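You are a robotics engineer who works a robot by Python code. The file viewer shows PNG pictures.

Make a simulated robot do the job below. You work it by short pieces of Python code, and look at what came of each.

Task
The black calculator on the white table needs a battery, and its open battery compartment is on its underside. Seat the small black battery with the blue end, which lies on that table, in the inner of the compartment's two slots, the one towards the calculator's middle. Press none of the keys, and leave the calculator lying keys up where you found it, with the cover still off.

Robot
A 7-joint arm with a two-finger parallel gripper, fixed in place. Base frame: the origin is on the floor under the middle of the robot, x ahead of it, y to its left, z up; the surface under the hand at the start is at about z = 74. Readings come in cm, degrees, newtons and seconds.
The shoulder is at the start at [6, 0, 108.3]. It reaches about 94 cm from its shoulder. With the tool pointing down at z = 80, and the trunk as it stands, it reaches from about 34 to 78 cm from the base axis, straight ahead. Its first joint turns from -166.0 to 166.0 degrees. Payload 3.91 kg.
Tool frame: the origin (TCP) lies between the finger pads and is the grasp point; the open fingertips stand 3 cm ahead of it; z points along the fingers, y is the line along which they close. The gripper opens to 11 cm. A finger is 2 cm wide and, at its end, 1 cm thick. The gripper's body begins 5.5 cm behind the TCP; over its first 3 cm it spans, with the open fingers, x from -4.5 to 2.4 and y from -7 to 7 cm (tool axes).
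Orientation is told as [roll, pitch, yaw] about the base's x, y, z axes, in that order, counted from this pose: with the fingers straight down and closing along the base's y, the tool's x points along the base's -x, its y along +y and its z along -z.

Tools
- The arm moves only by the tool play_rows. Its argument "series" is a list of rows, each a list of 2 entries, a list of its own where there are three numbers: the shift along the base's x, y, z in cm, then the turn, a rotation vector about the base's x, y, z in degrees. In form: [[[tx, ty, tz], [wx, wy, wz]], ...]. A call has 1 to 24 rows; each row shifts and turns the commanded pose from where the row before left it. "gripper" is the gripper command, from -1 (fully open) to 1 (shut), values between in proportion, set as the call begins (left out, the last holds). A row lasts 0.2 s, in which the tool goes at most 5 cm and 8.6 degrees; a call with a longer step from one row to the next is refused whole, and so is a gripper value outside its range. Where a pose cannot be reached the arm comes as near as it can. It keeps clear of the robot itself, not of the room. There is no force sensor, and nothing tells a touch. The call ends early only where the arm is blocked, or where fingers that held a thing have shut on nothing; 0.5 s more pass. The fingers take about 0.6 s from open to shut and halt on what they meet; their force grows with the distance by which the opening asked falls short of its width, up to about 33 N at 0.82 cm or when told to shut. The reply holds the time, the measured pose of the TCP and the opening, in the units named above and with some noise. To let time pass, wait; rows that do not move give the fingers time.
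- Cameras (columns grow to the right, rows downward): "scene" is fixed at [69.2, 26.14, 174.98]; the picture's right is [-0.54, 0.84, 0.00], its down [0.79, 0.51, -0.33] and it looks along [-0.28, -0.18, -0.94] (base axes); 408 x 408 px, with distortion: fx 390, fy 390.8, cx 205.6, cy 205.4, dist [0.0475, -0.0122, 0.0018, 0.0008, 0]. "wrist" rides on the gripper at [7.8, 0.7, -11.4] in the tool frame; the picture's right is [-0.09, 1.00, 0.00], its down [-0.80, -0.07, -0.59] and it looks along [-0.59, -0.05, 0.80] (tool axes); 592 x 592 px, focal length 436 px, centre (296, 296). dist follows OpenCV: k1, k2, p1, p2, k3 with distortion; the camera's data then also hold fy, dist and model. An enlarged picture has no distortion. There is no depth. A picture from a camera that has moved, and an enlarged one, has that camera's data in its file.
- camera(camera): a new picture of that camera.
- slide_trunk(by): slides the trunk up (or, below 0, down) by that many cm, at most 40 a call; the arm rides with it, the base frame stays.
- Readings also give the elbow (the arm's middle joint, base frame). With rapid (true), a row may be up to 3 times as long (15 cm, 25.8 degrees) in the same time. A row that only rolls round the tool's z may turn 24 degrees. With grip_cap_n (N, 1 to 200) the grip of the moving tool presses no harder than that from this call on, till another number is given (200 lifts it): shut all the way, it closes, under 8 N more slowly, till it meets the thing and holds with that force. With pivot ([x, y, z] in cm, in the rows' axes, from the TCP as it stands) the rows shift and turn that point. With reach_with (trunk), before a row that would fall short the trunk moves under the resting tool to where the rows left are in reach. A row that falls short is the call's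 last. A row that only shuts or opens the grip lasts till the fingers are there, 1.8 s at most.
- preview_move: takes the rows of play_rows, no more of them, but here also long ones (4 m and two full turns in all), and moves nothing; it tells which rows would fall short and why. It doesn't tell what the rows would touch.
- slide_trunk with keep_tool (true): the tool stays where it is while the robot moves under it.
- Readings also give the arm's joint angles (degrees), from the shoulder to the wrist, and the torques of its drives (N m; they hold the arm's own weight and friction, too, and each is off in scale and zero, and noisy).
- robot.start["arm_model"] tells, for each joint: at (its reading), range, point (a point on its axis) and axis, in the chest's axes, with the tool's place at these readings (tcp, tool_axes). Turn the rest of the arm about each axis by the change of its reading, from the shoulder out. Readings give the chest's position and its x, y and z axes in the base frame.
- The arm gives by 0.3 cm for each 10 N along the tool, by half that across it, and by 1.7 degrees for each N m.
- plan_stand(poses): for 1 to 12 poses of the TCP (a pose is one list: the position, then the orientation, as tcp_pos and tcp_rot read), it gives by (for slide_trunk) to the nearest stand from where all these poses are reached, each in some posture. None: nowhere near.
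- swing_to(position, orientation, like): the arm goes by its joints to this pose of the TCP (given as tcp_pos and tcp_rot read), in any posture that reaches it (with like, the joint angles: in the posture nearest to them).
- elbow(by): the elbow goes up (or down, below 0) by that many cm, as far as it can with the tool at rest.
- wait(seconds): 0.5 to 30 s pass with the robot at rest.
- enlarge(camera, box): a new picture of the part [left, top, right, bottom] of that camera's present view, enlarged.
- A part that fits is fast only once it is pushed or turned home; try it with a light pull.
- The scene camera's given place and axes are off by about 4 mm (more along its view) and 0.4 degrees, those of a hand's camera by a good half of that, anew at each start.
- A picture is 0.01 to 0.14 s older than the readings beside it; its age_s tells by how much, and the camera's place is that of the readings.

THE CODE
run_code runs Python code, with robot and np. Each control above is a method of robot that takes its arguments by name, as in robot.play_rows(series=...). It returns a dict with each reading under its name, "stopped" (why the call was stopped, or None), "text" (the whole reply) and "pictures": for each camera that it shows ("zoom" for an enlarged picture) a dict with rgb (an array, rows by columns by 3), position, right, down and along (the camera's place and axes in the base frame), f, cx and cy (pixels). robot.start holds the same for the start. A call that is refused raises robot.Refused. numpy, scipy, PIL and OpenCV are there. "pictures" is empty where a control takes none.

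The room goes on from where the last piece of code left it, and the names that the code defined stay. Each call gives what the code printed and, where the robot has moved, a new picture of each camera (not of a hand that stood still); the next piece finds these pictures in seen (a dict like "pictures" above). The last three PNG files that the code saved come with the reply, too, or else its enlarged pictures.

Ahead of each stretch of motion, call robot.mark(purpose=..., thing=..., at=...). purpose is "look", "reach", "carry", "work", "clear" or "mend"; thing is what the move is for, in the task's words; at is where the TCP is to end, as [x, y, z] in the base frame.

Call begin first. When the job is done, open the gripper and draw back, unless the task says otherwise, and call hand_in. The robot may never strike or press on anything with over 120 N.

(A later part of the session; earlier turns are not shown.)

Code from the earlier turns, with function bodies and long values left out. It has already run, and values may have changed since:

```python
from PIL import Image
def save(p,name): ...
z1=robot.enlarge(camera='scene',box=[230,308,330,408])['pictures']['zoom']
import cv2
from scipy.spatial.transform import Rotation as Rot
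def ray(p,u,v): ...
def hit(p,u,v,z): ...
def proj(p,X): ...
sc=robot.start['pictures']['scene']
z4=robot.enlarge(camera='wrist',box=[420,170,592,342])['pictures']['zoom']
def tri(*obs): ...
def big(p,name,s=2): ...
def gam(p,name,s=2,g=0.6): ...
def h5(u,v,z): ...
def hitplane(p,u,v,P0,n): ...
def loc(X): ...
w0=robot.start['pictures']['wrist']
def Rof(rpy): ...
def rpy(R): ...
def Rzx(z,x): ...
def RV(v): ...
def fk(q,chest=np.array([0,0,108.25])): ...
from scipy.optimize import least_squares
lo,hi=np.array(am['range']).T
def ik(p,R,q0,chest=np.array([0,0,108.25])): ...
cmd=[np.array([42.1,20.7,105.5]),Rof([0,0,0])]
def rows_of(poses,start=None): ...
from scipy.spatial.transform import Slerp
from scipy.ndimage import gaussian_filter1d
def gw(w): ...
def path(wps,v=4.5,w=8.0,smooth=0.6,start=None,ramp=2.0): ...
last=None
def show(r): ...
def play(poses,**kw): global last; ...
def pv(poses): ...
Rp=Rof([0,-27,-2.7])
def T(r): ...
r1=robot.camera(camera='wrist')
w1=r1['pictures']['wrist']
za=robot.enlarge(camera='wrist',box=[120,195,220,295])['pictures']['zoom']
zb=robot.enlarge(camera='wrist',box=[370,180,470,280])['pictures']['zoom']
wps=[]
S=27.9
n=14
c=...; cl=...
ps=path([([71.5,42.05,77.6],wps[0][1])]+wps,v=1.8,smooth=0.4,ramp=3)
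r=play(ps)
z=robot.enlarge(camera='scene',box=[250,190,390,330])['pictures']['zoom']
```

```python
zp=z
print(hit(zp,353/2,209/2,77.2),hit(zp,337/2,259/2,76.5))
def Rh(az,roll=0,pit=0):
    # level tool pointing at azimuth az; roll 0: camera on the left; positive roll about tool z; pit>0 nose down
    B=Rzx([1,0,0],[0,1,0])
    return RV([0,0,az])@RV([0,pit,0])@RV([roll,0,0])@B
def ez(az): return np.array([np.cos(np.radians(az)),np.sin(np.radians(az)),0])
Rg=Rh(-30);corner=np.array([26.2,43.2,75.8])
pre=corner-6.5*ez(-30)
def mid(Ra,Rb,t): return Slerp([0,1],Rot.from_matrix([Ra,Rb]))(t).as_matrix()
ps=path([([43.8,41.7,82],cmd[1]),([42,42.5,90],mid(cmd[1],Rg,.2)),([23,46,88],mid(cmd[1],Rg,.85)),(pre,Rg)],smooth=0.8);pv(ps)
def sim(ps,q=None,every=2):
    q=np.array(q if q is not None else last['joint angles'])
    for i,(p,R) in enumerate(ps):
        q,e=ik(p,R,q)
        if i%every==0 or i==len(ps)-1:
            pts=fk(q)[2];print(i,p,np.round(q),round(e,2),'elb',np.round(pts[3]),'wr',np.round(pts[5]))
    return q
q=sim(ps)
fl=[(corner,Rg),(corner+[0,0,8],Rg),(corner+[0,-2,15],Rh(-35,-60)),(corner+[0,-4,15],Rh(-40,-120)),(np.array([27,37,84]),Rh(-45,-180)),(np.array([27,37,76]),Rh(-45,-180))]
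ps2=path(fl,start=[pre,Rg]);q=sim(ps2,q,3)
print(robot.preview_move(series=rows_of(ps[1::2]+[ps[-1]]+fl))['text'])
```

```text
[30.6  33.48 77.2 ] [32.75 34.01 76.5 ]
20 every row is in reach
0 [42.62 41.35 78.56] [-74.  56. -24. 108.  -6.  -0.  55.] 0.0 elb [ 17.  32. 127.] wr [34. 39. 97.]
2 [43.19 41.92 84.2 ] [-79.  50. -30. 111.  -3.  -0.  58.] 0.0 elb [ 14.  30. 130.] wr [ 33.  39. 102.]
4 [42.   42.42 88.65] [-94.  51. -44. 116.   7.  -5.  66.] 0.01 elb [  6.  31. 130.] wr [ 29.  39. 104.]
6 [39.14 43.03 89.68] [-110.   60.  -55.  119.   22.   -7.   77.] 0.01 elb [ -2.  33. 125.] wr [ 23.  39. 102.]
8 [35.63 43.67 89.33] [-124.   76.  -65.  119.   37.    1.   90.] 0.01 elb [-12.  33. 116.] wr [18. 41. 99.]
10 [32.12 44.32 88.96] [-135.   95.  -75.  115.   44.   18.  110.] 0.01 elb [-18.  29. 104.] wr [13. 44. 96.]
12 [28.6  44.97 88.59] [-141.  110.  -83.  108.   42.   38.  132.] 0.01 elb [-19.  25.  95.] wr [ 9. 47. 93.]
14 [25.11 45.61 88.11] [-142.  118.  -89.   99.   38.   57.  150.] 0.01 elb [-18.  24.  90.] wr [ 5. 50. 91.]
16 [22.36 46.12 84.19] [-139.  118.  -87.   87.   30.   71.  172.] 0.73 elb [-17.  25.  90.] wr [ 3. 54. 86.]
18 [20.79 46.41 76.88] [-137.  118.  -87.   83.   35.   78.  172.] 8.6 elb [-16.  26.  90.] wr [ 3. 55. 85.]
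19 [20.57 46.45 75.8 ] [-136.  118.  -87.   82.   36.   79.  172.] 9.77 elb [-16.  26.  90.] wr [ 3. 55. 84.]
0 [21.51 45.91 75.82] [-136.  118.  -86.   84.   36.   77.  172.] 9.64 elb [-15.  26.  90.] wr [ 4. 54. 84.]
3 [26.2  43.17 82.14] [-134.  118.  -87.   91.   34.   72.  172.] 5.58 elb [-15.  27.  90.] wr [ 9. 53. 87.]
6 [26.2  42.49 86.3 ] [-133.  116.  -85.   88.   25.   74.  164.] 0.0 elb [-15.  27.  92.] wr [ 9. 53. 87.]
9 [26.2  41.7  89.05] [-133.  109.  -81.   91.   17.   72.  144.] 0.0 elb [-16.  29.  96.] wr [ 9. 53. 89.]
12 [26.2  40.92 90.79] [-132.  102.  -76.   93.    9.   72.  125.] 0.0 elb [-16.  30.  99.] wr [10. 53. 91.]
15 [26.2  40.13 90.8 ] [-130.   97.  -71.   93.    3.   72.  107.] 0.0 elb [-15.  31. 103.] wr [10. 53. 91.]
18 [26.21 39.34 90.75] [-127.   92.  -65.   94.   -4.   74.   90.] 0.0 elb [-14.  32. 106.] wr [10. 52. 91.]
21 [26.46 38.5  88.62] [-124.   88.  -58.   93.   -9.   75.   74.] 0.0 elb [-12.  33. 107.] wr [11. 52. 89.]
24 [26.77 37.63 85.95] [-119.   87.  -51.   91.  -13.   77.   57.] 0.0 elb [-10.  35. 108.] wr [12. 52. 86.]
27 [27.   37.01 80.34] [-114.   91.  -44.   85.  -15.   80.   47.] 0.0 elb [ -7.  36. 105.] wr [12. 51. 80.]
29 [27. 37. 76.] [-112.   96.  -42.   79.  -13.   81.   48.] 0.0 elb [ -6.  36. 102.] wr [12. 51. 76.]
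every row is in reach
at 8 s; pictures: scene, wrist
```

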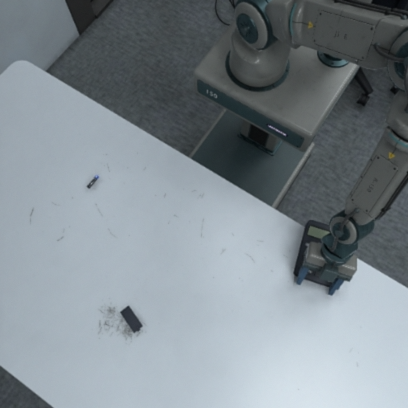

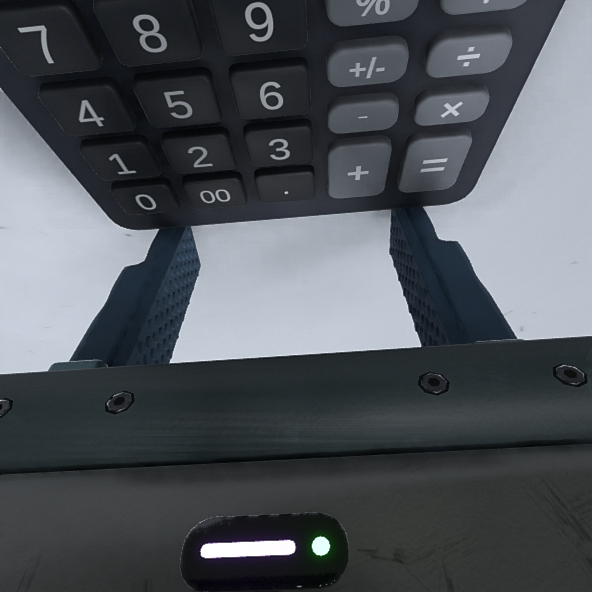

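```python
def ik3(p,R,q0,j3):
    q0=np.clip(q0,lo+.1,hi-.1)
    def f(q):
        a,b,_=fk(q);return np.r_[a-p,Rot.from_matrix(b@R.T).as_rotvec(degrees=True)*.5,(q[2]-j3)*.3]
    s=least_squares(f,q0,bounds=(lo,hi));return s.x,np.linalg.norm(s.fun[:6])
for j3 in (0,-20,-40):
    for p_,R_,g in ((pre,Rg,130),(corner,Rg,130),(np.array([27,37,76]),Rh(-45,-180),-50)):
        q,e=ik3(p_,R_,np.array([-95,85,j3,70,55,95,g]),j3);print(j3,np.round(q),round(e,2),np.round(fk(q)[2][3]))
qa=np.array(last['joint angles']);qb,_=ik3(pre,Rg,np.array([-95,85,-20,70,55,95,130]),-25)
Rq=lambda t: fk(qa+(qb-qa)*t)[1]
ps=path([([43.6,41.5,81.5],Rq(.03)),([41.5,41.5,87],Rq(.25)),([34,43,88],Rq(.5)),([24.5,45,86.5],Rq(.75)),(pre+[0,0,4],Rq(.92)),(pre,Rg)],smooth=0.8);pv(ps);q=sim(ps)
def lowest(ps,half=4.5):
    pts=np.array([[x,y,z] for x in (-4.5,2.4) for y in (-7.5,7.5) for z in (-5.5,-12)]+[[x,y,z] for x in (5,11) for y in (-3.5,4.5) for z in (-9.5,-15)]+[[x,y,3] for x in (-1,1) for y in (-half,half)])
    out=[]
    for p,R in ps:
        X=p+pts@R.T;m=X[:,0]>25.5
        out.append(round(X[m,2].min(),1) if m.any() else None)
    print([None if o is None else float(o) for o in out])
lowest(ps)
```

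```text
0 [-144.  112.  -70.   96.   31.   60.  172.] 14.2 [-20.  23.  93.]
0 [-144.  116.  -68.  104.   37.   51.  172.] 13.15 [-19.  23.  90.]
0 [-83.  84.  -0.  79. -53. 100.  77.] 0.0 [ 11.  38. 108.]
-20 [-144.  116.  -74.   94.   34.   65.  172.] 12.45 [-19.  23.  91.]
-20 [-143.  118.  -72.  100.   38.   56.  172.] 11.5 [-18.  23.  89.]
-20 [-97.  87. -20.  79. -36.  89.  66.] 0.0 [  3.  38. 107.]
-40 [-143.  118.  -78.   91.   35.   69.  172.] 11.09 [-18.  23.  90.]
-40 [-140.  118.  -75.   97.   37.   60.  172.] 10.31 [-17.  24.  90.]
-40 [-110.   94.  -40.   79.  -16.   82.   51.] 0.0 [ -5.  36. 102.]
22 every row is in reach
0 [42.57 41.3  78.48] [-75.  56. -25. 108.  -6.   1.  55.] 0.0 elb [ 16.  32. 127.] wr [33. 39. 97.]
2 [42.88 41.49 83.11] [-82.  54. -32. 105.  -3.  13.  62.] 0.0 elb [ 13.  32. 128.] wr [ 33.  42. 101.]
4 [41.51 41.56 86.17] [-92.  57. -42. 101.   0.  28.  75.] 0.0 elb [  8.  33. 127.] wr [ 31.  46. 103.]
6 [38.47 42.11 87.39] [-102.   63.  -50.  100.    3.   37.   91.] 0.0 elb [  2.  35. 123.] wr [ 26.  49. 103.]
8 [34.71 42.86 87.8 ] [-111.   70.  -57.   97.    5.   46.  106.] 0.0 elb [ -4.  35. 119.] wr [ 21.  51. 101.]
10 [30.55 43.73 87.45] [-119.   78.  -61.   96.    8.   52.  122.] 0.0 elb [ -9.  34. 115.] wr [16. 53. 98.]
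12 [26.29 44.64 86.65] [-126.   85.  -65.   93.   11.   59.  138.] 0.0 elb [-14.  33. 110.] wr [10. 54. 95.]
14 [23.04 45.55 83.92] [-131.   94.  -68.   89.   14.   64.  154.] 0.0 elb [-16.  31. 104.] wr [ 6. 55. 90.]
16 [20.96 46.31 80.12] [-133.  103.  -70.   82.   17.   69.  171.] 0.0 elb [-17.  29.  98.] wr [ 3. 55. 85.]
18 [20.57 46.45 77.79] [-136.  118.  -84.   78.   34.   79.  172.] 2.35 elb [-15.  26.  90.] wr [ 3. 55. 82.]
20 [20.57 46.45 76.05] [-136.  118.  -86.   82.   36.   79.  172.] 8.84 elb [-16.  26.  90.] wr [ 3. 55. 84.]
21 [20.57 46.45 75.8 ] [-136.  118.  -87.   82.   36.   79.  172.] 9.77 elb [-16.  26.  90.] wr [ 3. 55. 84.]
[75.3, 77.6, 79.7, 81.3, 82.6, 83.6, 84.2, 84.8, 84.9, 84.5, 83.9, 83.2, 82.4, 86.5, 85.5, 84.1, 82.9, None, None, None, None, None]
at 8 s; pictures: scene, wrist
```

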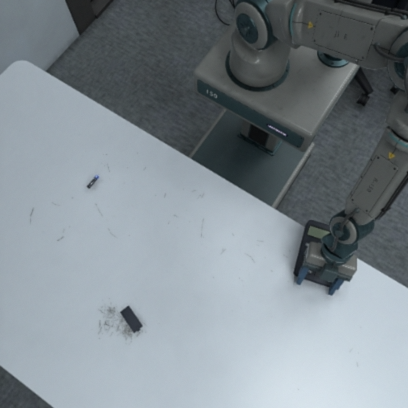

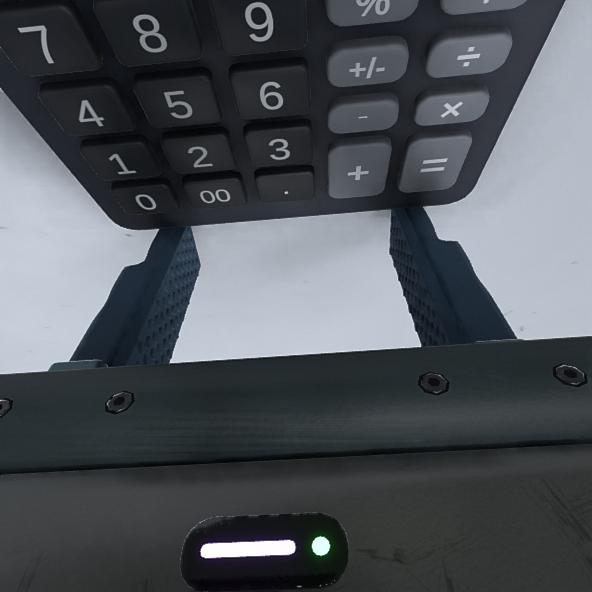

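```python
Rg=Rh(-30,180)
qb,e=ik3(pre,Rg,np.array([-97,87,-20,79,-45,89,66]),-25);print(qb,e)
ps=path([([43.6,41.5,81.5],Rq(.03)),([41.5,41.5,86],Rq(.25)),([34,43,87],Rq(.5)),([24.5,45,86],Rq(.75)),(pre+[0,0,4],Rq(.92)),(pre,Rg)],smooth=0.8);pv(ps);q=sim(ps);lowest(ps)
fl=[(corner,Rg),(corner+[0,0,8],Rg),(corner+[0,-2,15],Rh(-35,120)),(corner+[0,-4,15],Rh(-40,60)),(np.array([27,37,84]),Rh(-45,0)),(np.array([27,37,76]),Rh(-45,0))]
ps2=path(fl,start=[pre,Rg]);q=sim(ps2,q,4)
print(robot.preview_move(series=rows_of(ps[1::2]+[ps[-1]]+fl))['text'])
```

```text
[-107.93   91.59  -25.     65.76  -36.78   91.7    56.9 ] 5.374195339918191e-14
15 every row is in reach
0 [42.57 41.3  78.48] [-74.  56. -24. 108.  -7.   1.  54.] 0.0 elb [ 17.  32. 127.] wr [34. 39. 97.]
2 [42.71 41.49 83.14] [-75.  51. -25. 104. -11.  16.  50.] 0.0 elb [ 16.  30. 129.] wr [ 34.  42. 102.]
4 [40.49 41.73 85.83] [-81.  51. -27. 100. -16.  32.  46.] 0.0 elb [ 13.  31. 130.] wr [ 31.  46. 104.]
6 [35.98 42.61 86.69] [-90.  55. -29.  97. -20.  46.  47.] 0.0 elb [  8.  33. 128.] wr [ 25.  50. 102.]
8 [30.44 43.75 86.6 ] [-99.  60. -31.  93. -24.  59.  49.] 0.0 elb [  2.  34. 124.] wr [18. 54. 99.]
10 [24.74 45.06 85.04] [-107.   69.  -31.   87.  -27.   71.   51.] 0.0 elb [ -3.  36. 119.] wr [ 9. 56. 93.]
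12 [21.2  46.22 79.52] [-111.   84.  -31.   74.  -29.   83.   53.] 0.01 elb [ -6.  36. 109.] wr [ 4. 57. 82.]
14 [20.57 46.45 75.8 ] [-111.   93.  -31.   66.  -31.   89.   53.] 0.0 elb [ -6.  36. 103.] wr [ 3. 57. 76.]
[75.3, 77.4, 79.3, 80.4, 81.1, 81.4, 81.4, 81.4, 81.1, 80.7, 79.8, 86.3, None, None, None]
0 [21.51 45.91 75.82] [-111.   93.  -31.   68.  -31.   88.   54.] 0.0 elb [ -6.  36. 103.] wr [ 4. 56. 76.]
4 [26.2  43.   84.34] [-111.   80.  -35.   86.  -36.   79.   48.] 0.0 elb [ -6.  36. 112.] wr [ 9. 53. 84.]
8 [26.2  41.96 88.13] [-108.   73.  -29.   90.  -42.   83.   20.] 0.0 elb [ -3.  36. 116.] wr [ 9. 53. 88.]
12 [26.2  40.92 90.79] [-103.   67.  -24.   93.  -46.   88.   -9.] 0.0 elb [ -1.  36. 120.] wr [10. 53. 91.]
16 [26.2  39.87 90.8 ] [-98.  65. -17.  94. -48.  92. -37.] 0.0 elb [  2.  36. 121.] wr [10. 53. 91.]
20 [26.35 38.78 89.51] [-93.  66. -11.  93. -50.  96. -64.] 0.0 elb [  5.  36. 120.] wr [11. 52. 90.]
24 [26.77 37.63 85.95] [-87.  70.  -5.  91. -51.  98. -91.] 0.0 elb [  8.  37. 118.] wr [12. 52. 86.]
28 [27.  37.  77.1] [ -84.   82.   -1.   81.  -52.   99. -104.] 0.0 elb [ 10.  38. 109.] wr [13. 52. 77.]
29 [27. 37. 76.] [ -84.   84.   -1.   79.  -52.   99. -104.] 0.0 elb [ 10.  38. 108.] wr [13. 52. 76.]
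every row is in reach
at 8 s; pictures: scene, wrist
```

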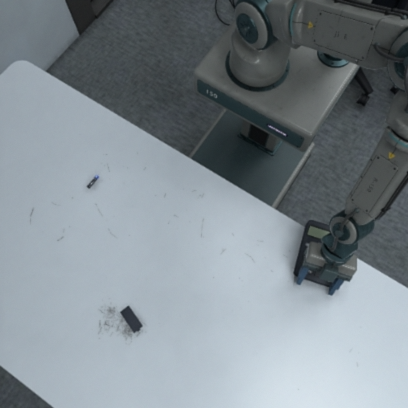

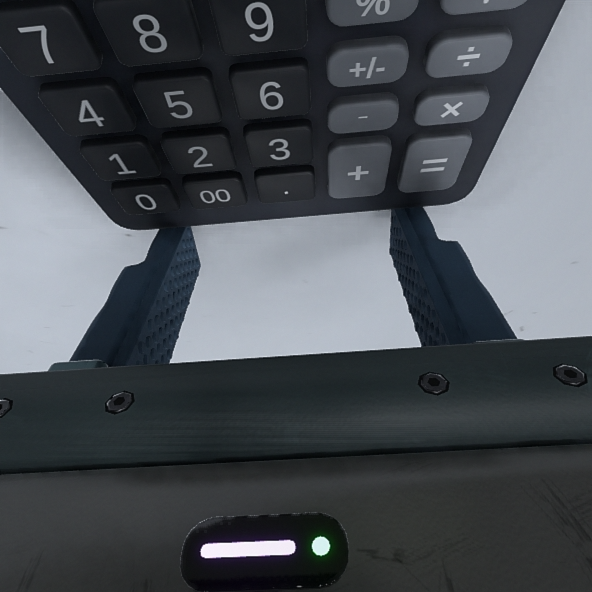

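```python
ps=path([([43.6,41.5,82],Rq(.03)),([41.5,41.5,87],Rq(.25)),([34,43,88],Rq(.5)),([24,45,87],Rq(.75)),(pre+[0,0,4],Rq(.92)),(pre,Rg)],smooth=0.8,v=4,w=7)
robot.mark(purpose='reach',thing='black calculator',at=corner.tolist())
r=play(ps);r2=r
w2=robot.camera(camera='wrist')['pictures']['wrist']
s2=robot.enlarge(camera='scene',box=[280,210,368,298])['pictures']['zoom']; gam(s2,'s2.png',2,0.7)
z2w=robot.enlarge(camera='wrist',box=[140,0,440,300])['pictures']['zoom']; gam(z2w,'z2w.png',2,0.6)
```

```text
t 11.7 pos [20.58, 46.32, 75.78] rot [-90.1, -0.2, 60.1] w 7.0 stop None
  cmd [20.57 46.45 75.8 ] [-90.   0.  60.] q [-111.1, 93.1, -30.4, 66.0, -31.4, 89.7, 54.2] tau [-0.56, -31.43, -6.01, -1.3, -0.5, 1.24, -0.33] chest 108.22
at 12 s; pictures: scene, wrist, s2.png, z2w.png
```

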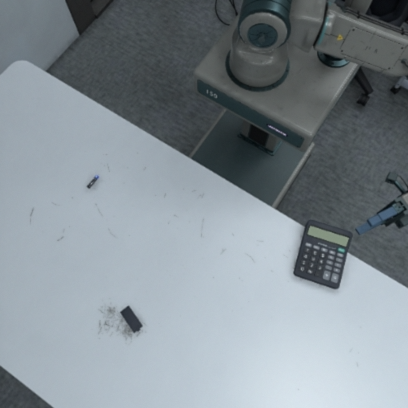

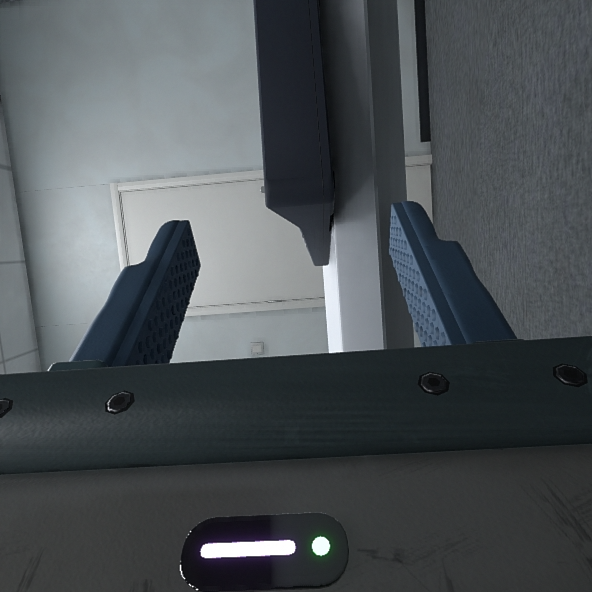

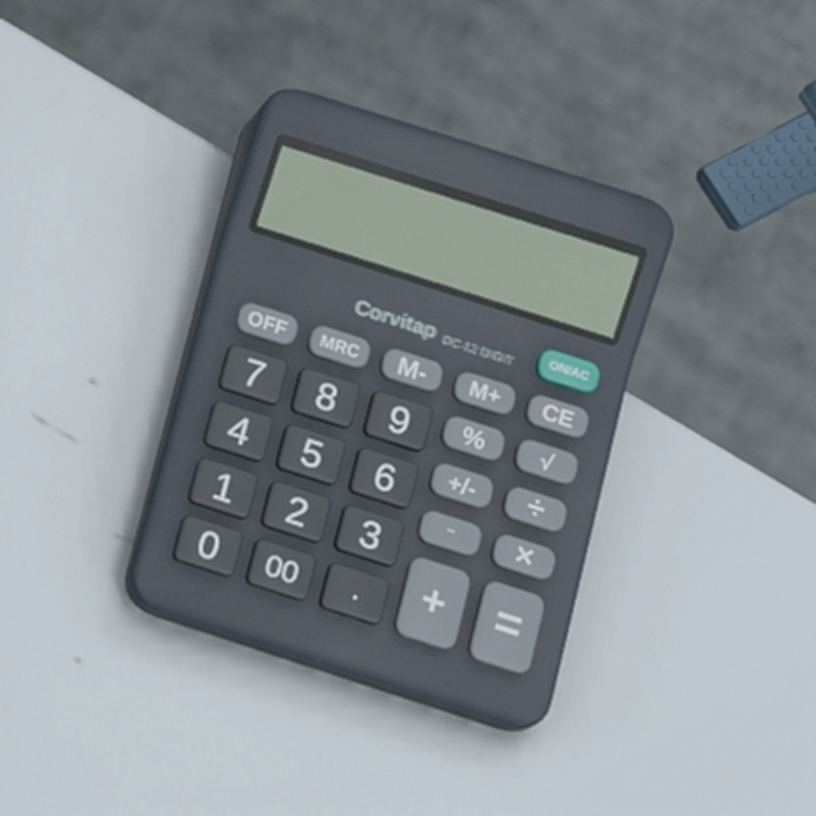

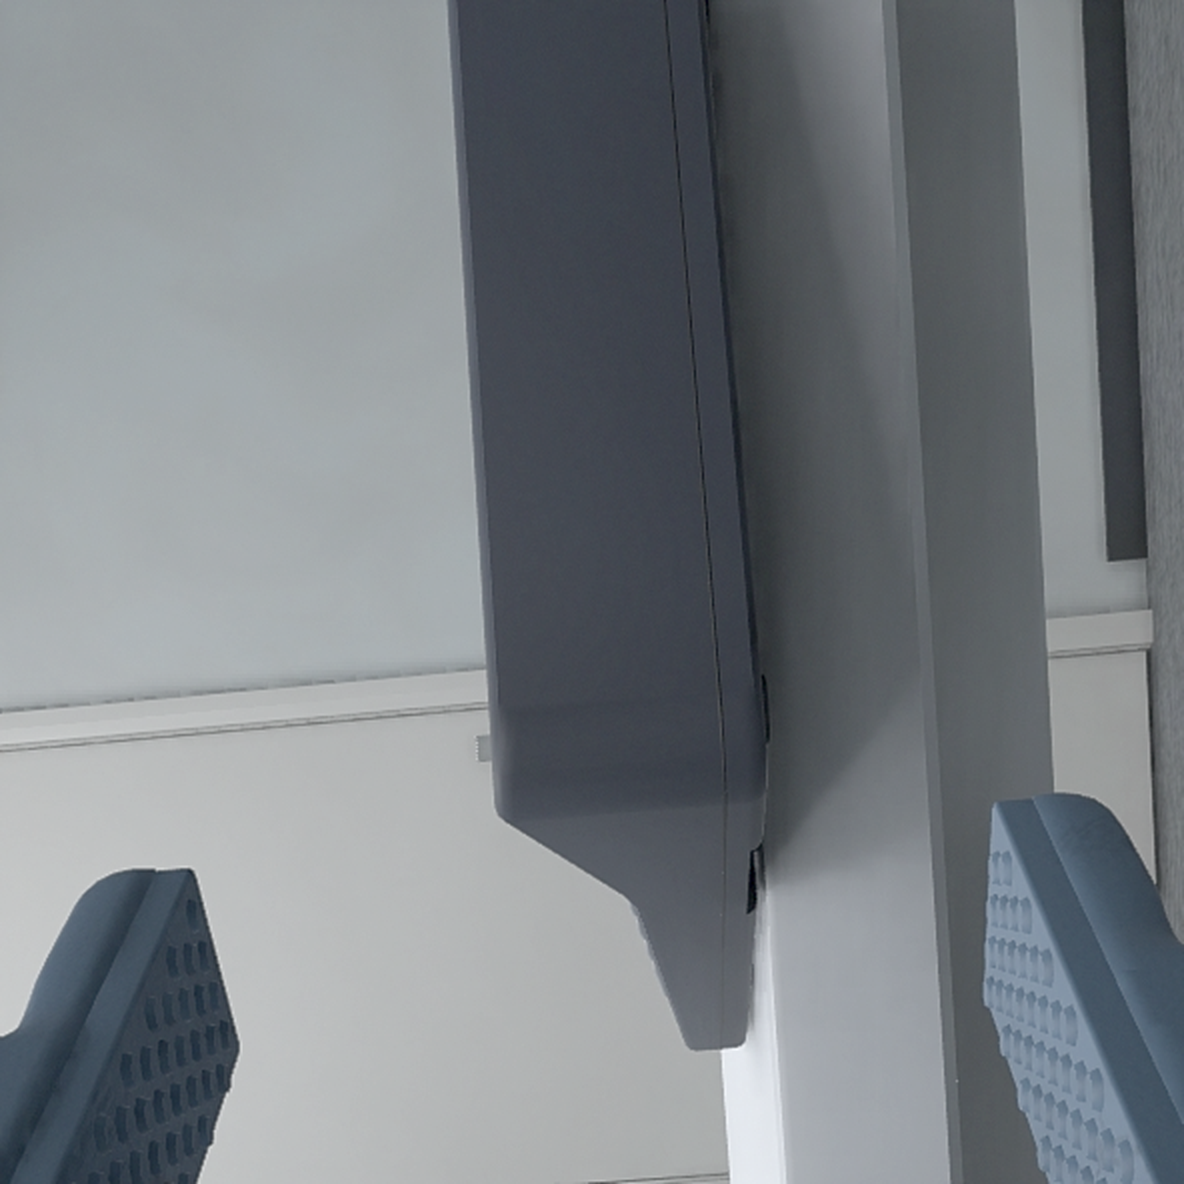

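```python
DY=0.12
def W(box=None):
    p=robot.camera(camera='wrist')['pictures']['wrist'] if box is None else robot.enlarge(camera='wrist',box=box)['pictures']['zoom']
    p=dict(p);p['position']=p['position']+DY*p['right'];return p
def S(box): return robot.enlarge(camera='scene',box=box)['pictures']['zoom']
p,R=T(r2)
for x in (1,-1): print('lower tip',p+R@[x,3.65,3],proj(s2,p+R@[x,3.65,3])*2)
print(hit(s2,702/2,169/2,72.13),hit(s2,738/2,221/2,72.13))
a=hit(s2,283/2,146/2,77.2);b=hit(s2,638/2,255/2,77.2);print(a,b,np.degrees(np.arctan2(-(b-a)[0],(b-a)[1])))
print('virt corner',hit(s2,683/2,206/2,77.0))
print('edge',hit(s2,630/2,391/2,74),hit(s2,810/2,499/2,74),hit(s2,200/2,137/2,74))
zc=W([255,165,365,275]);gam(zc,'zc.png',2,0.55)
zz=dict(z2w);zz['position']=zz['position']+DY*zz['right']
for uv in [(728,1150),(778,1150),(790,1150),(945,1150)]: print(uv,ray(zz,uv[0]/2,uv[1]/2),hitplane(zz,uv[0]/2,uv[1]/2,np.array([30.4,0,0]),np.array([1,0,0])))
for uv in [(455,100),(490,700),(710,100),(760,680),(768,700)]: print(uv,hitplane(zz,uv[0]/2,uv[1]/2,corner+ez(15)*.6,ez(15)))
```

```text
lower tip [22.69 43.97 72.13] [681.27 163.81]
lower tip [23.69 45.7  72.14] [720.31 222.43]
[22.51 44.56 72.13] [23.37 46.13 72.13]
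[30.55 33.52 77.2 ] [28.01 43.24 77.2 ] 14.642425280171317
virt corner [25.98 43.71 77.  ]
edge [30.36 45.35 74.  ] [30.41 50.93 74.  ] [30.35 31.62 74.  ]
(728, 1150) (array([ 6.65, 45.33, 74.93]), array([ 0.99,  0.1 , -0.01])) [30.4  47.81 74.66]
(778, 1150) (array([ 6.65, 45.33, 74.93]), array([ 0.99,  0.11, -0.04])) [30.4  47.86 73.97]
(790, 1150) (array([ 6.65, 45.33, 74.93]), array([ 0.99,  0.11, -0.05])) [30.4  47.87 73.81]
(945, 1150) (array([ 6.65, 45.33, 74.93]), array([ 0.98,  0.11, -0.13])) [30.4  48.03 71.68]
(455, 100) [29.18 34.39 77.1 ]
(490, 700) [27.15 41.98 77.09]
(710, 100) [29.08 34.75 73.96]
(760, 680) [27.13 42.03 73.94]
(768, 700) [27.07 42.28 73.86]
at 12 s; pictures: zc.png
```

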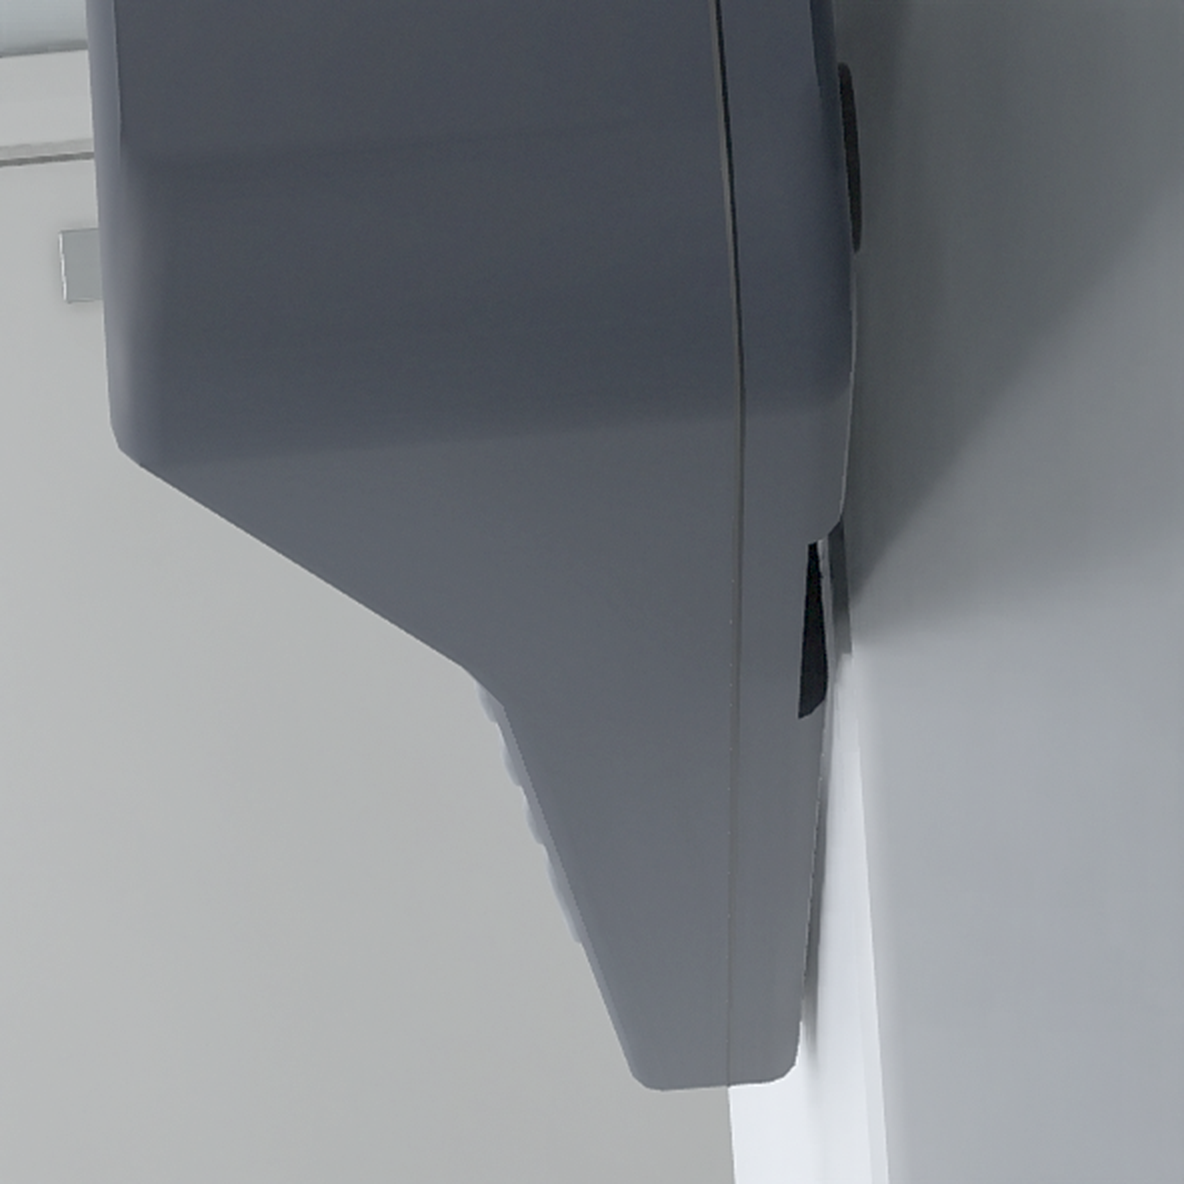

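```python
corner=np.array([26.23,43.21,75.58])
G1=corner-0.55*ez(-30)
robot.mark(purpose='reach',thing='black calculator',at=G1.tolist())
r=play(path([(G1,Rg)],v=2))
r=play([(G1,Rg)],gripper=1,grip_cap_n=33);r3=r
zc2=W([230,130,430,330]);gam(zc2,'zc2.png',2,0.55)
s3=S([290,200,378,288]); gam(s3,'s3.png',2,0.7)
```

```text
t 13.2 pos [25.62, 43.39, 75.57] rot [-90.0, -0.2, 60.1] w 7.0 stop None
  cmd [25.75 43.48 75.58] [-90.   0.  60.] q [-109.0, 92.0, -31.9, 74.0, -33.3, 81.6, 56.7] tau [0.62, -29.47, -6.85, -1.08, -0.48, 1.32, -0.35] chest 108.22
t 14.0 pos [25.67, 43.37, 75.52] rot [-90.2, -0.3, 60.0] w 3.13 stop None
  cmd [25.75 43.48 75.58] [-90.   0.  60.] q [-109.0, 92.1, -31.9, 74.0, -33.3, 81.6, 56.8] tau [0.01, -29.65, -7.33, -0.75, -0.52, 1.35, -0.33] chest 108.22
at 14 s; pictures: scene, wrist, zc2.png, s3.png
```

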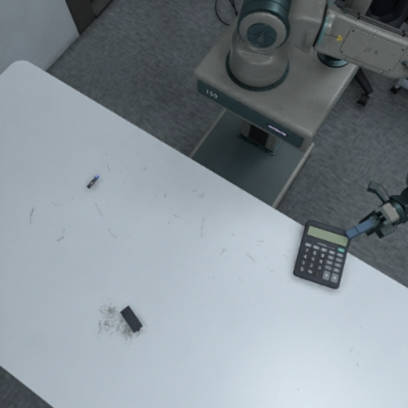

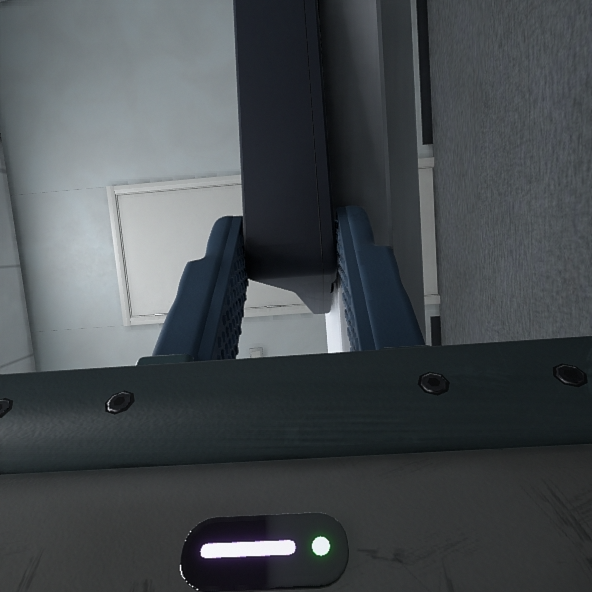

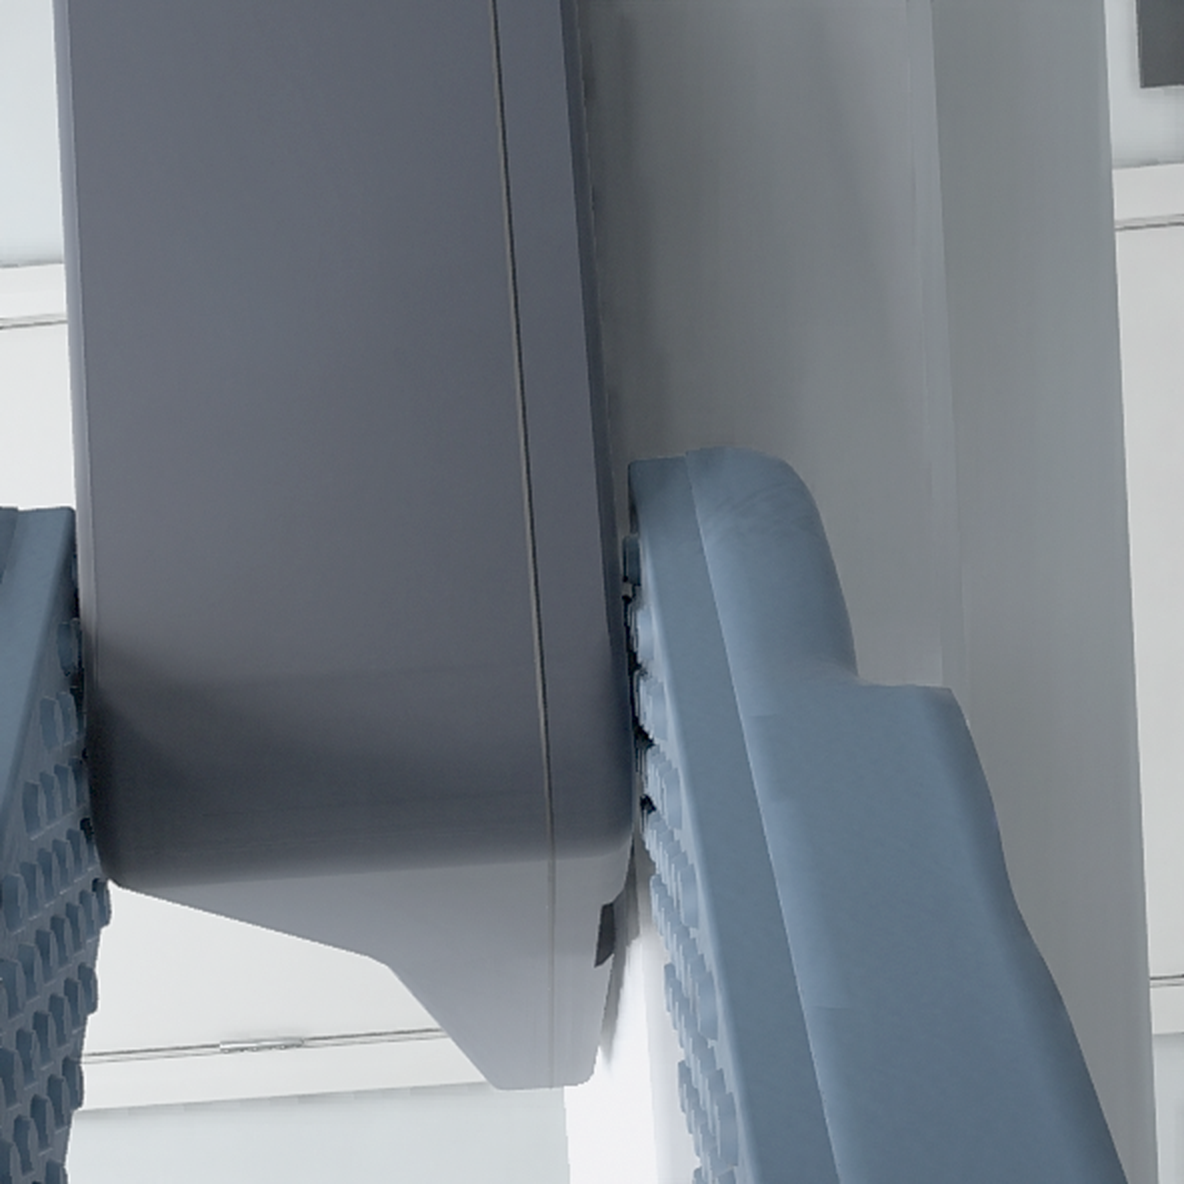

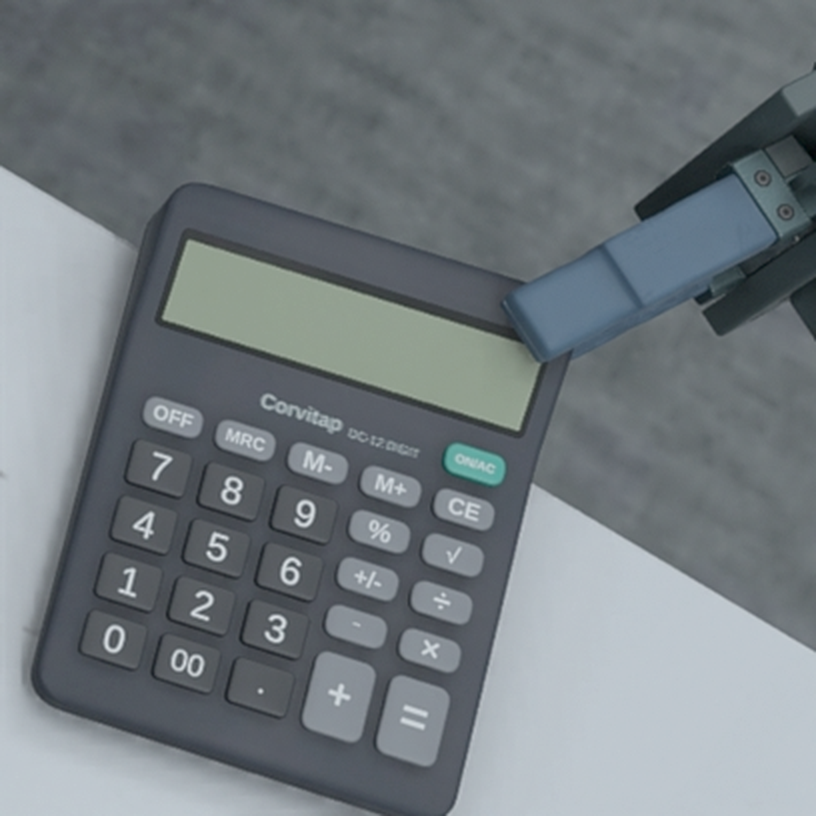

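```python
robot.mark(purpose='carry',thing='black calculator',at=[29,46,84])
r=play(path([(G1+[0.5,0,5],Rg)],v=2))
zc3=W([230,130,430,330]);gam(zc3,'zc3.png',2,0.55)
```

```text
t 15.4 pos [26.18, 43.47, 80.59] rot [-89.9, 0.0, 60.0] w 3.13 stop None
  cmd [26.25 43.48 80.58] [-90.   0.  60.] q [-110.3, 85.4, -33.5, 81.1, -35.1, 79.6, 55.4] tau [0.53, -29.53, -7.97, -1.1, -0.64, 1.86, -0.31] chest 108.22
at 15 s; pictures: scene, wrist, zc3.png
```

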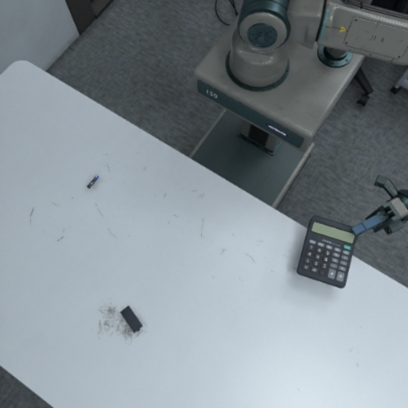

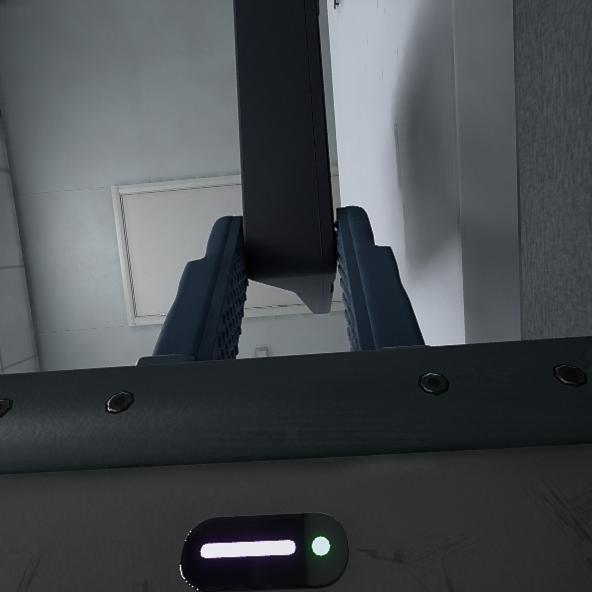

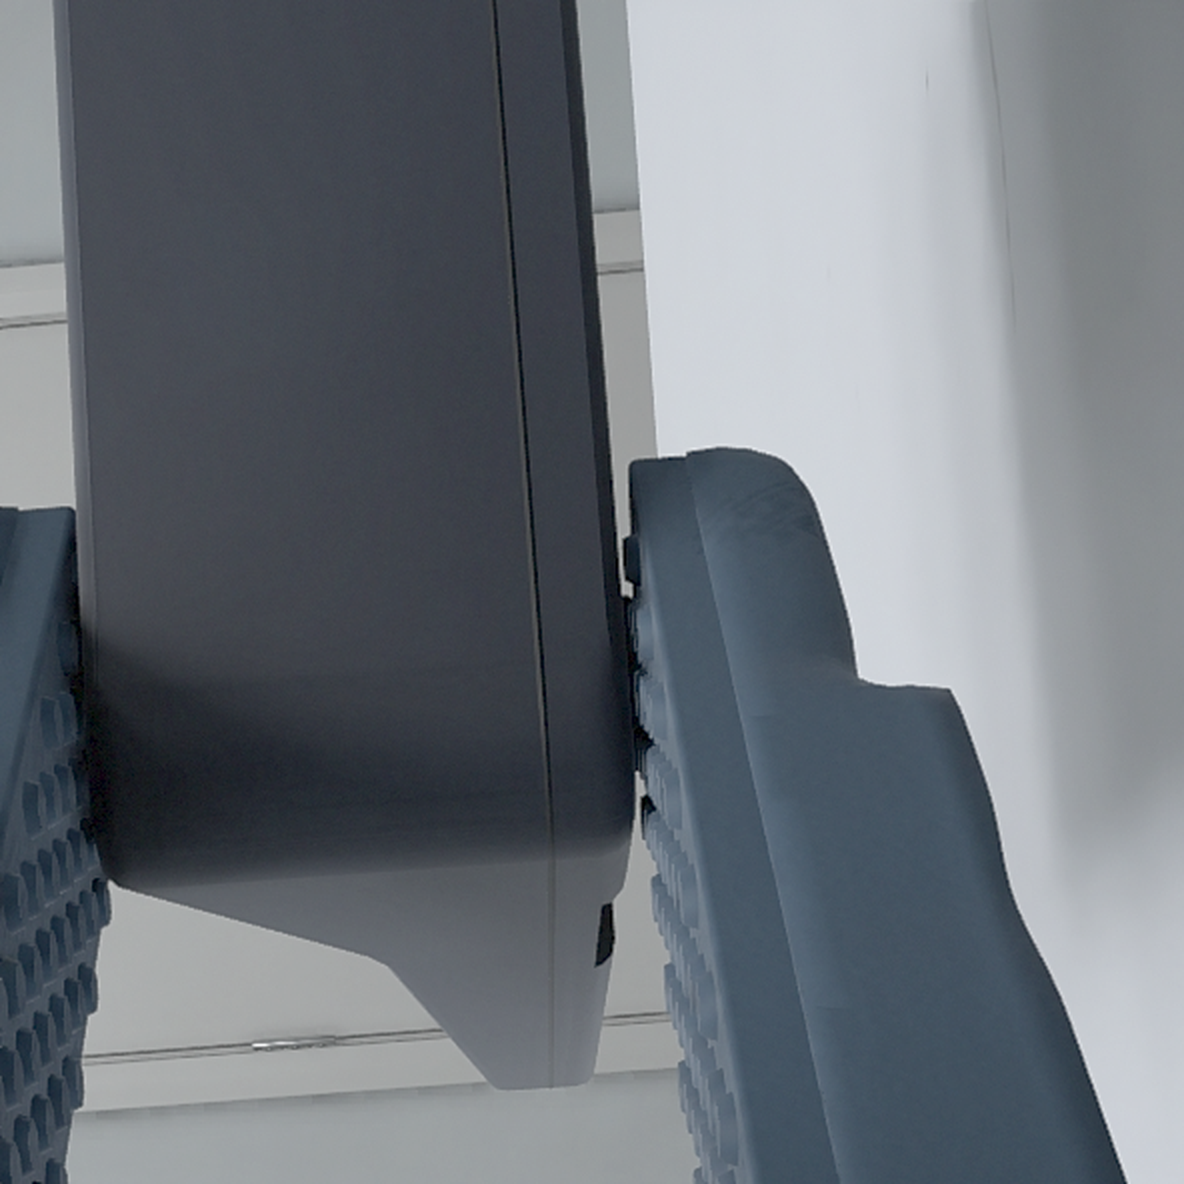

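```python
# calculator frame: origin back-right bottom corner, x to the front, y to the right (so the body is y<0), z up
Rcal=RV([0,0,14.7]);Ocal=np.array([26.23,43.21,73.95]);p3,R3=T(r3)
Rtc=R3.T@Rcal;Otc=R3.T@(Ocal-p3)
box=np.array([[x,y,z] for x,z in ((0,0),(0,3.2),(15,0),(15,1.6)) for y in (0,-11.9)])
def calpts(p,R,pts=box): return p+(Otc+np.array(pts)@Rtc.T)@R.T
ps=path([([29,44,87],Rh(-25,155)),([32,45,91],Rh(-15,100)),([32,46,90],Rh(-5,50)),([30,47,85],Rh(5,0))],v=2.5,w=8.3,smooth=1.5,ramp=1.5);pv(ps)
print([round(float(calpts(*a)[:,2].min()),1) for a in ps]);q=sim(ps,every=6)
r=play(ps);r4=r
zc4=W([230,130,430,330]);gam(zc4,'zc4.png',2,0.55)
cc=proj(sc,calpts(*T(r)).mean(0));print(cc)
s4=S([int(min(cc[0]-55,298)),int(cc[1]-55),int(min(cc[0]-55,298))+110,int(cc[1]-55)+110]); gam(s4,'s4.png',2,0.6)
```

```text
24 every row is in reach
[79.1, 79.6, 80.0, 80.2, 80.2, 80.0, 79.8, 79.7, 79.7, 79.8, 80.0, 80.2, 80.2, 80.4, 80.7, 81.1, 81.6, 82.1, 82.6, 83.2, 83.7, 84.3, 83.6, 83.4]
0 [26.54 43.54 81.24] [-110.   85.  -33.   82.  -36.   79.   53.] 0.0 elb [ -5.  37. 109.] wr [ 9. 54. 81.]
6 [30.37 44.46 88.82] [-107.   72.  -31.   94.  -55.   75.   11.] 0.0 elb [ -3.  36. 117.] wr [11. 52. 88.]
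12 [31.98 45.36 90.6 ] [-104.   67.  -27.  100.  -69.   72.  -30.] 0.0 elb [ -1.  36. 120.] wr [12. 49. 90.]
18 [31.35 46.31 88.39] [-104.   68.  -24.  103.  -79.   70.  -69.] 0.0 elb [ -1.  36. 119.] wr [11. 47. 88.]
23 [30. 47. 85.] [-105.   71.  -23.  104.  -85.   69.  -97.] 0.0 elb [ -2.  36. 117.] wr [10. 45. 85.]
t 20.7 pos [29.82, 47.13, 84.95] rot [89.9, 0.0, -84.7] w 3.13 stop None
  cmd [30. 47. 85.] [ 90.   0. -85.] q [-103.9, 71.1, -21.6, 104.1, -86.4, 69.7, -96.9] tau [-0.44, -29.23, -6.61, -1.12, -0.13, 1.97, -0.21] chest 108.25
[351.38 279.4 ]
at 21 s; pictures: scene, wrist, zc4.png, s4.png
```

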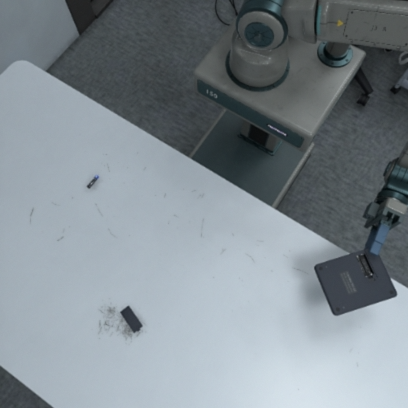

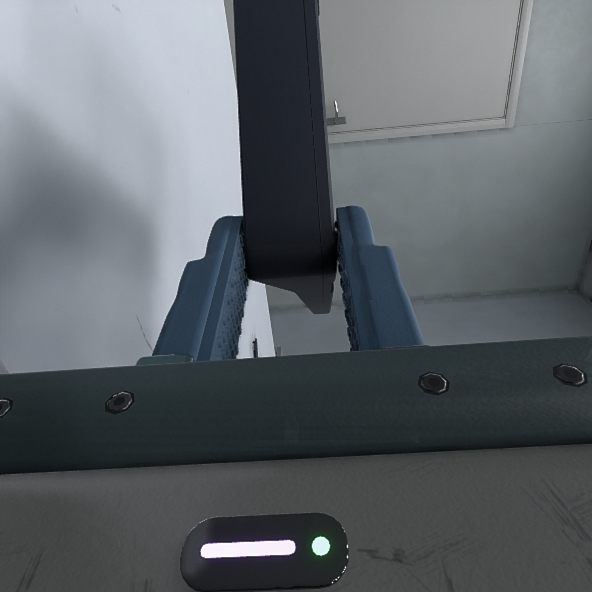

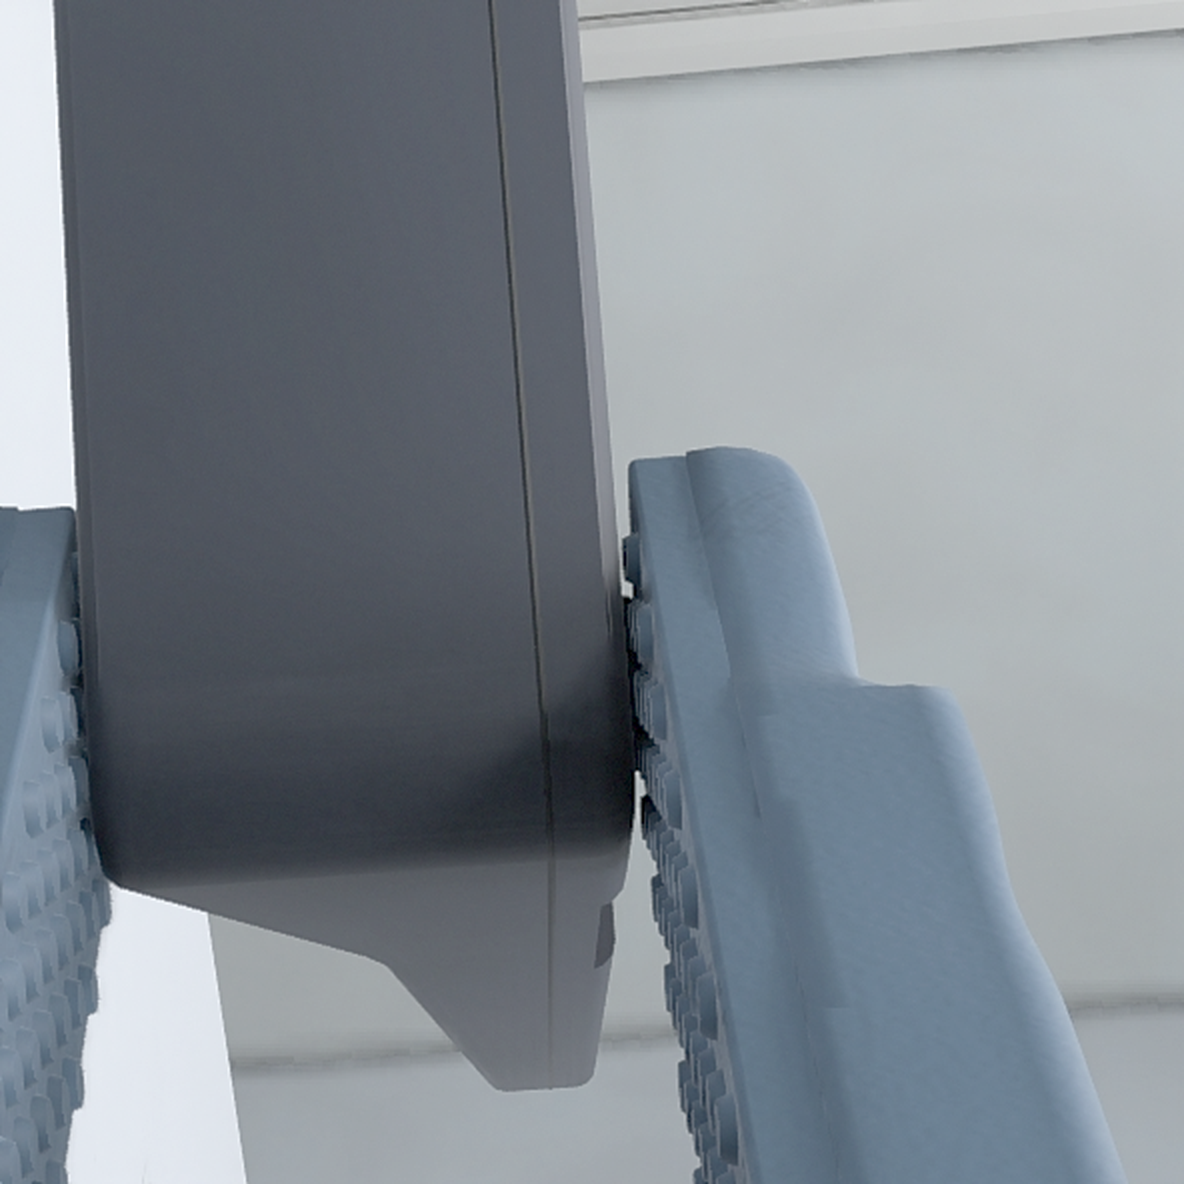

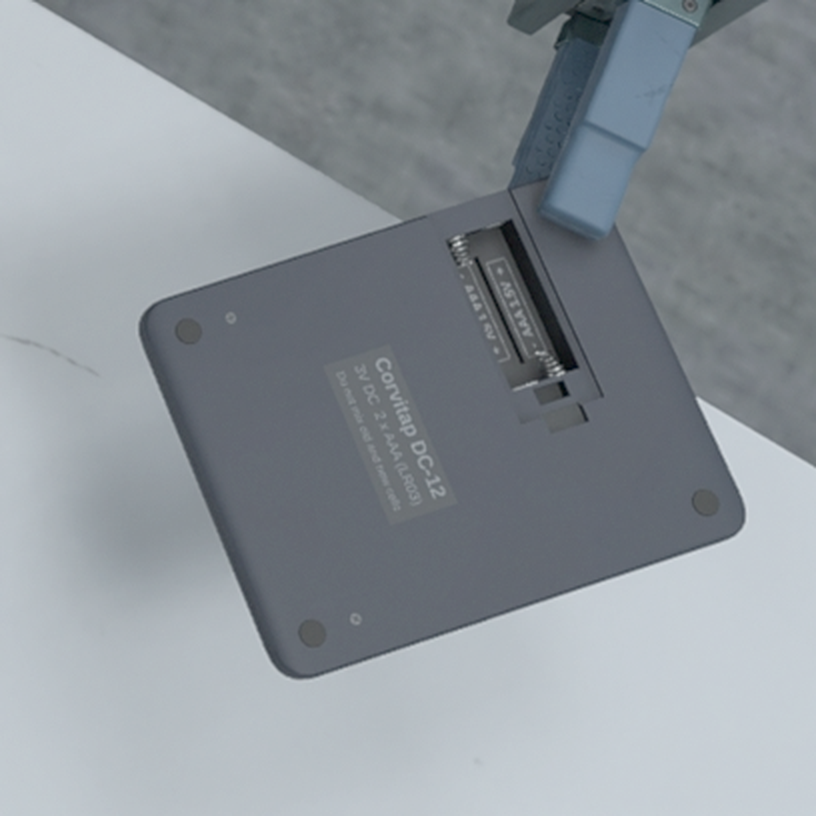

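```python
s5=S([337,237,397,297]); gam(s5,'s5.png',3,0.55)
p4,R4=T(r4);O4=calpts(p4,R4,[[0,0,0]])[0];Rc4=R4@Rtc
def rect(p,O,Rm,xr,yr,z=0,res=80,g=0.55,name='rect.png',grid=1.0):
    xs=np.arange(xr[0],xr[1],1/res);ys=np.arange(yr[0],yr[1],1/res)
    X,Y=np.meshgrid(xs,ys);P=O+np.stack([X,Y,np.full_like(X,z)],-1).reshape(-1,3)@Rm.T
    uv=(proj(p,P)-.5).reshape(*X.shape,2).astype(np.float32)
    im=cv2.remap(((np.asarray(p['rgb'])/255.)**g*255).astype(np.uint8),uv[...,0],uv[...,1],cv2.INTER_CUBIC)
    for x in np.arange(np.ceil(xr[0]),xr[1],grid):
        for y in np.arange(np.ceil(yr[0]),yr[1],grid): cv2.drawMarker(im,(int(round((x-xr[0])*res)),int(round((y-yr[0])*res))),(255,60,60),cv2.MARKER_CROSS,6,1)
        cv2.putText(im,'%g'%x,(int((x-xr[0])*res)-5,12),0,0.4,(255,255,0))
    for y in np.arange(np.ceil(yr[0]),yr[1],grid): cv2.putText(im,'%g'%y,(0,int((y-yr[0])*res)+4),0,0.4,(255,255,0))
    Image.fromarray(im).save(name)
rect(s4,O4+[-.25,.5,0],Rc4,(-1,16),(-13,1),0,60)
```

```text
at 21 s; pictures: s5.png, rect.png
```

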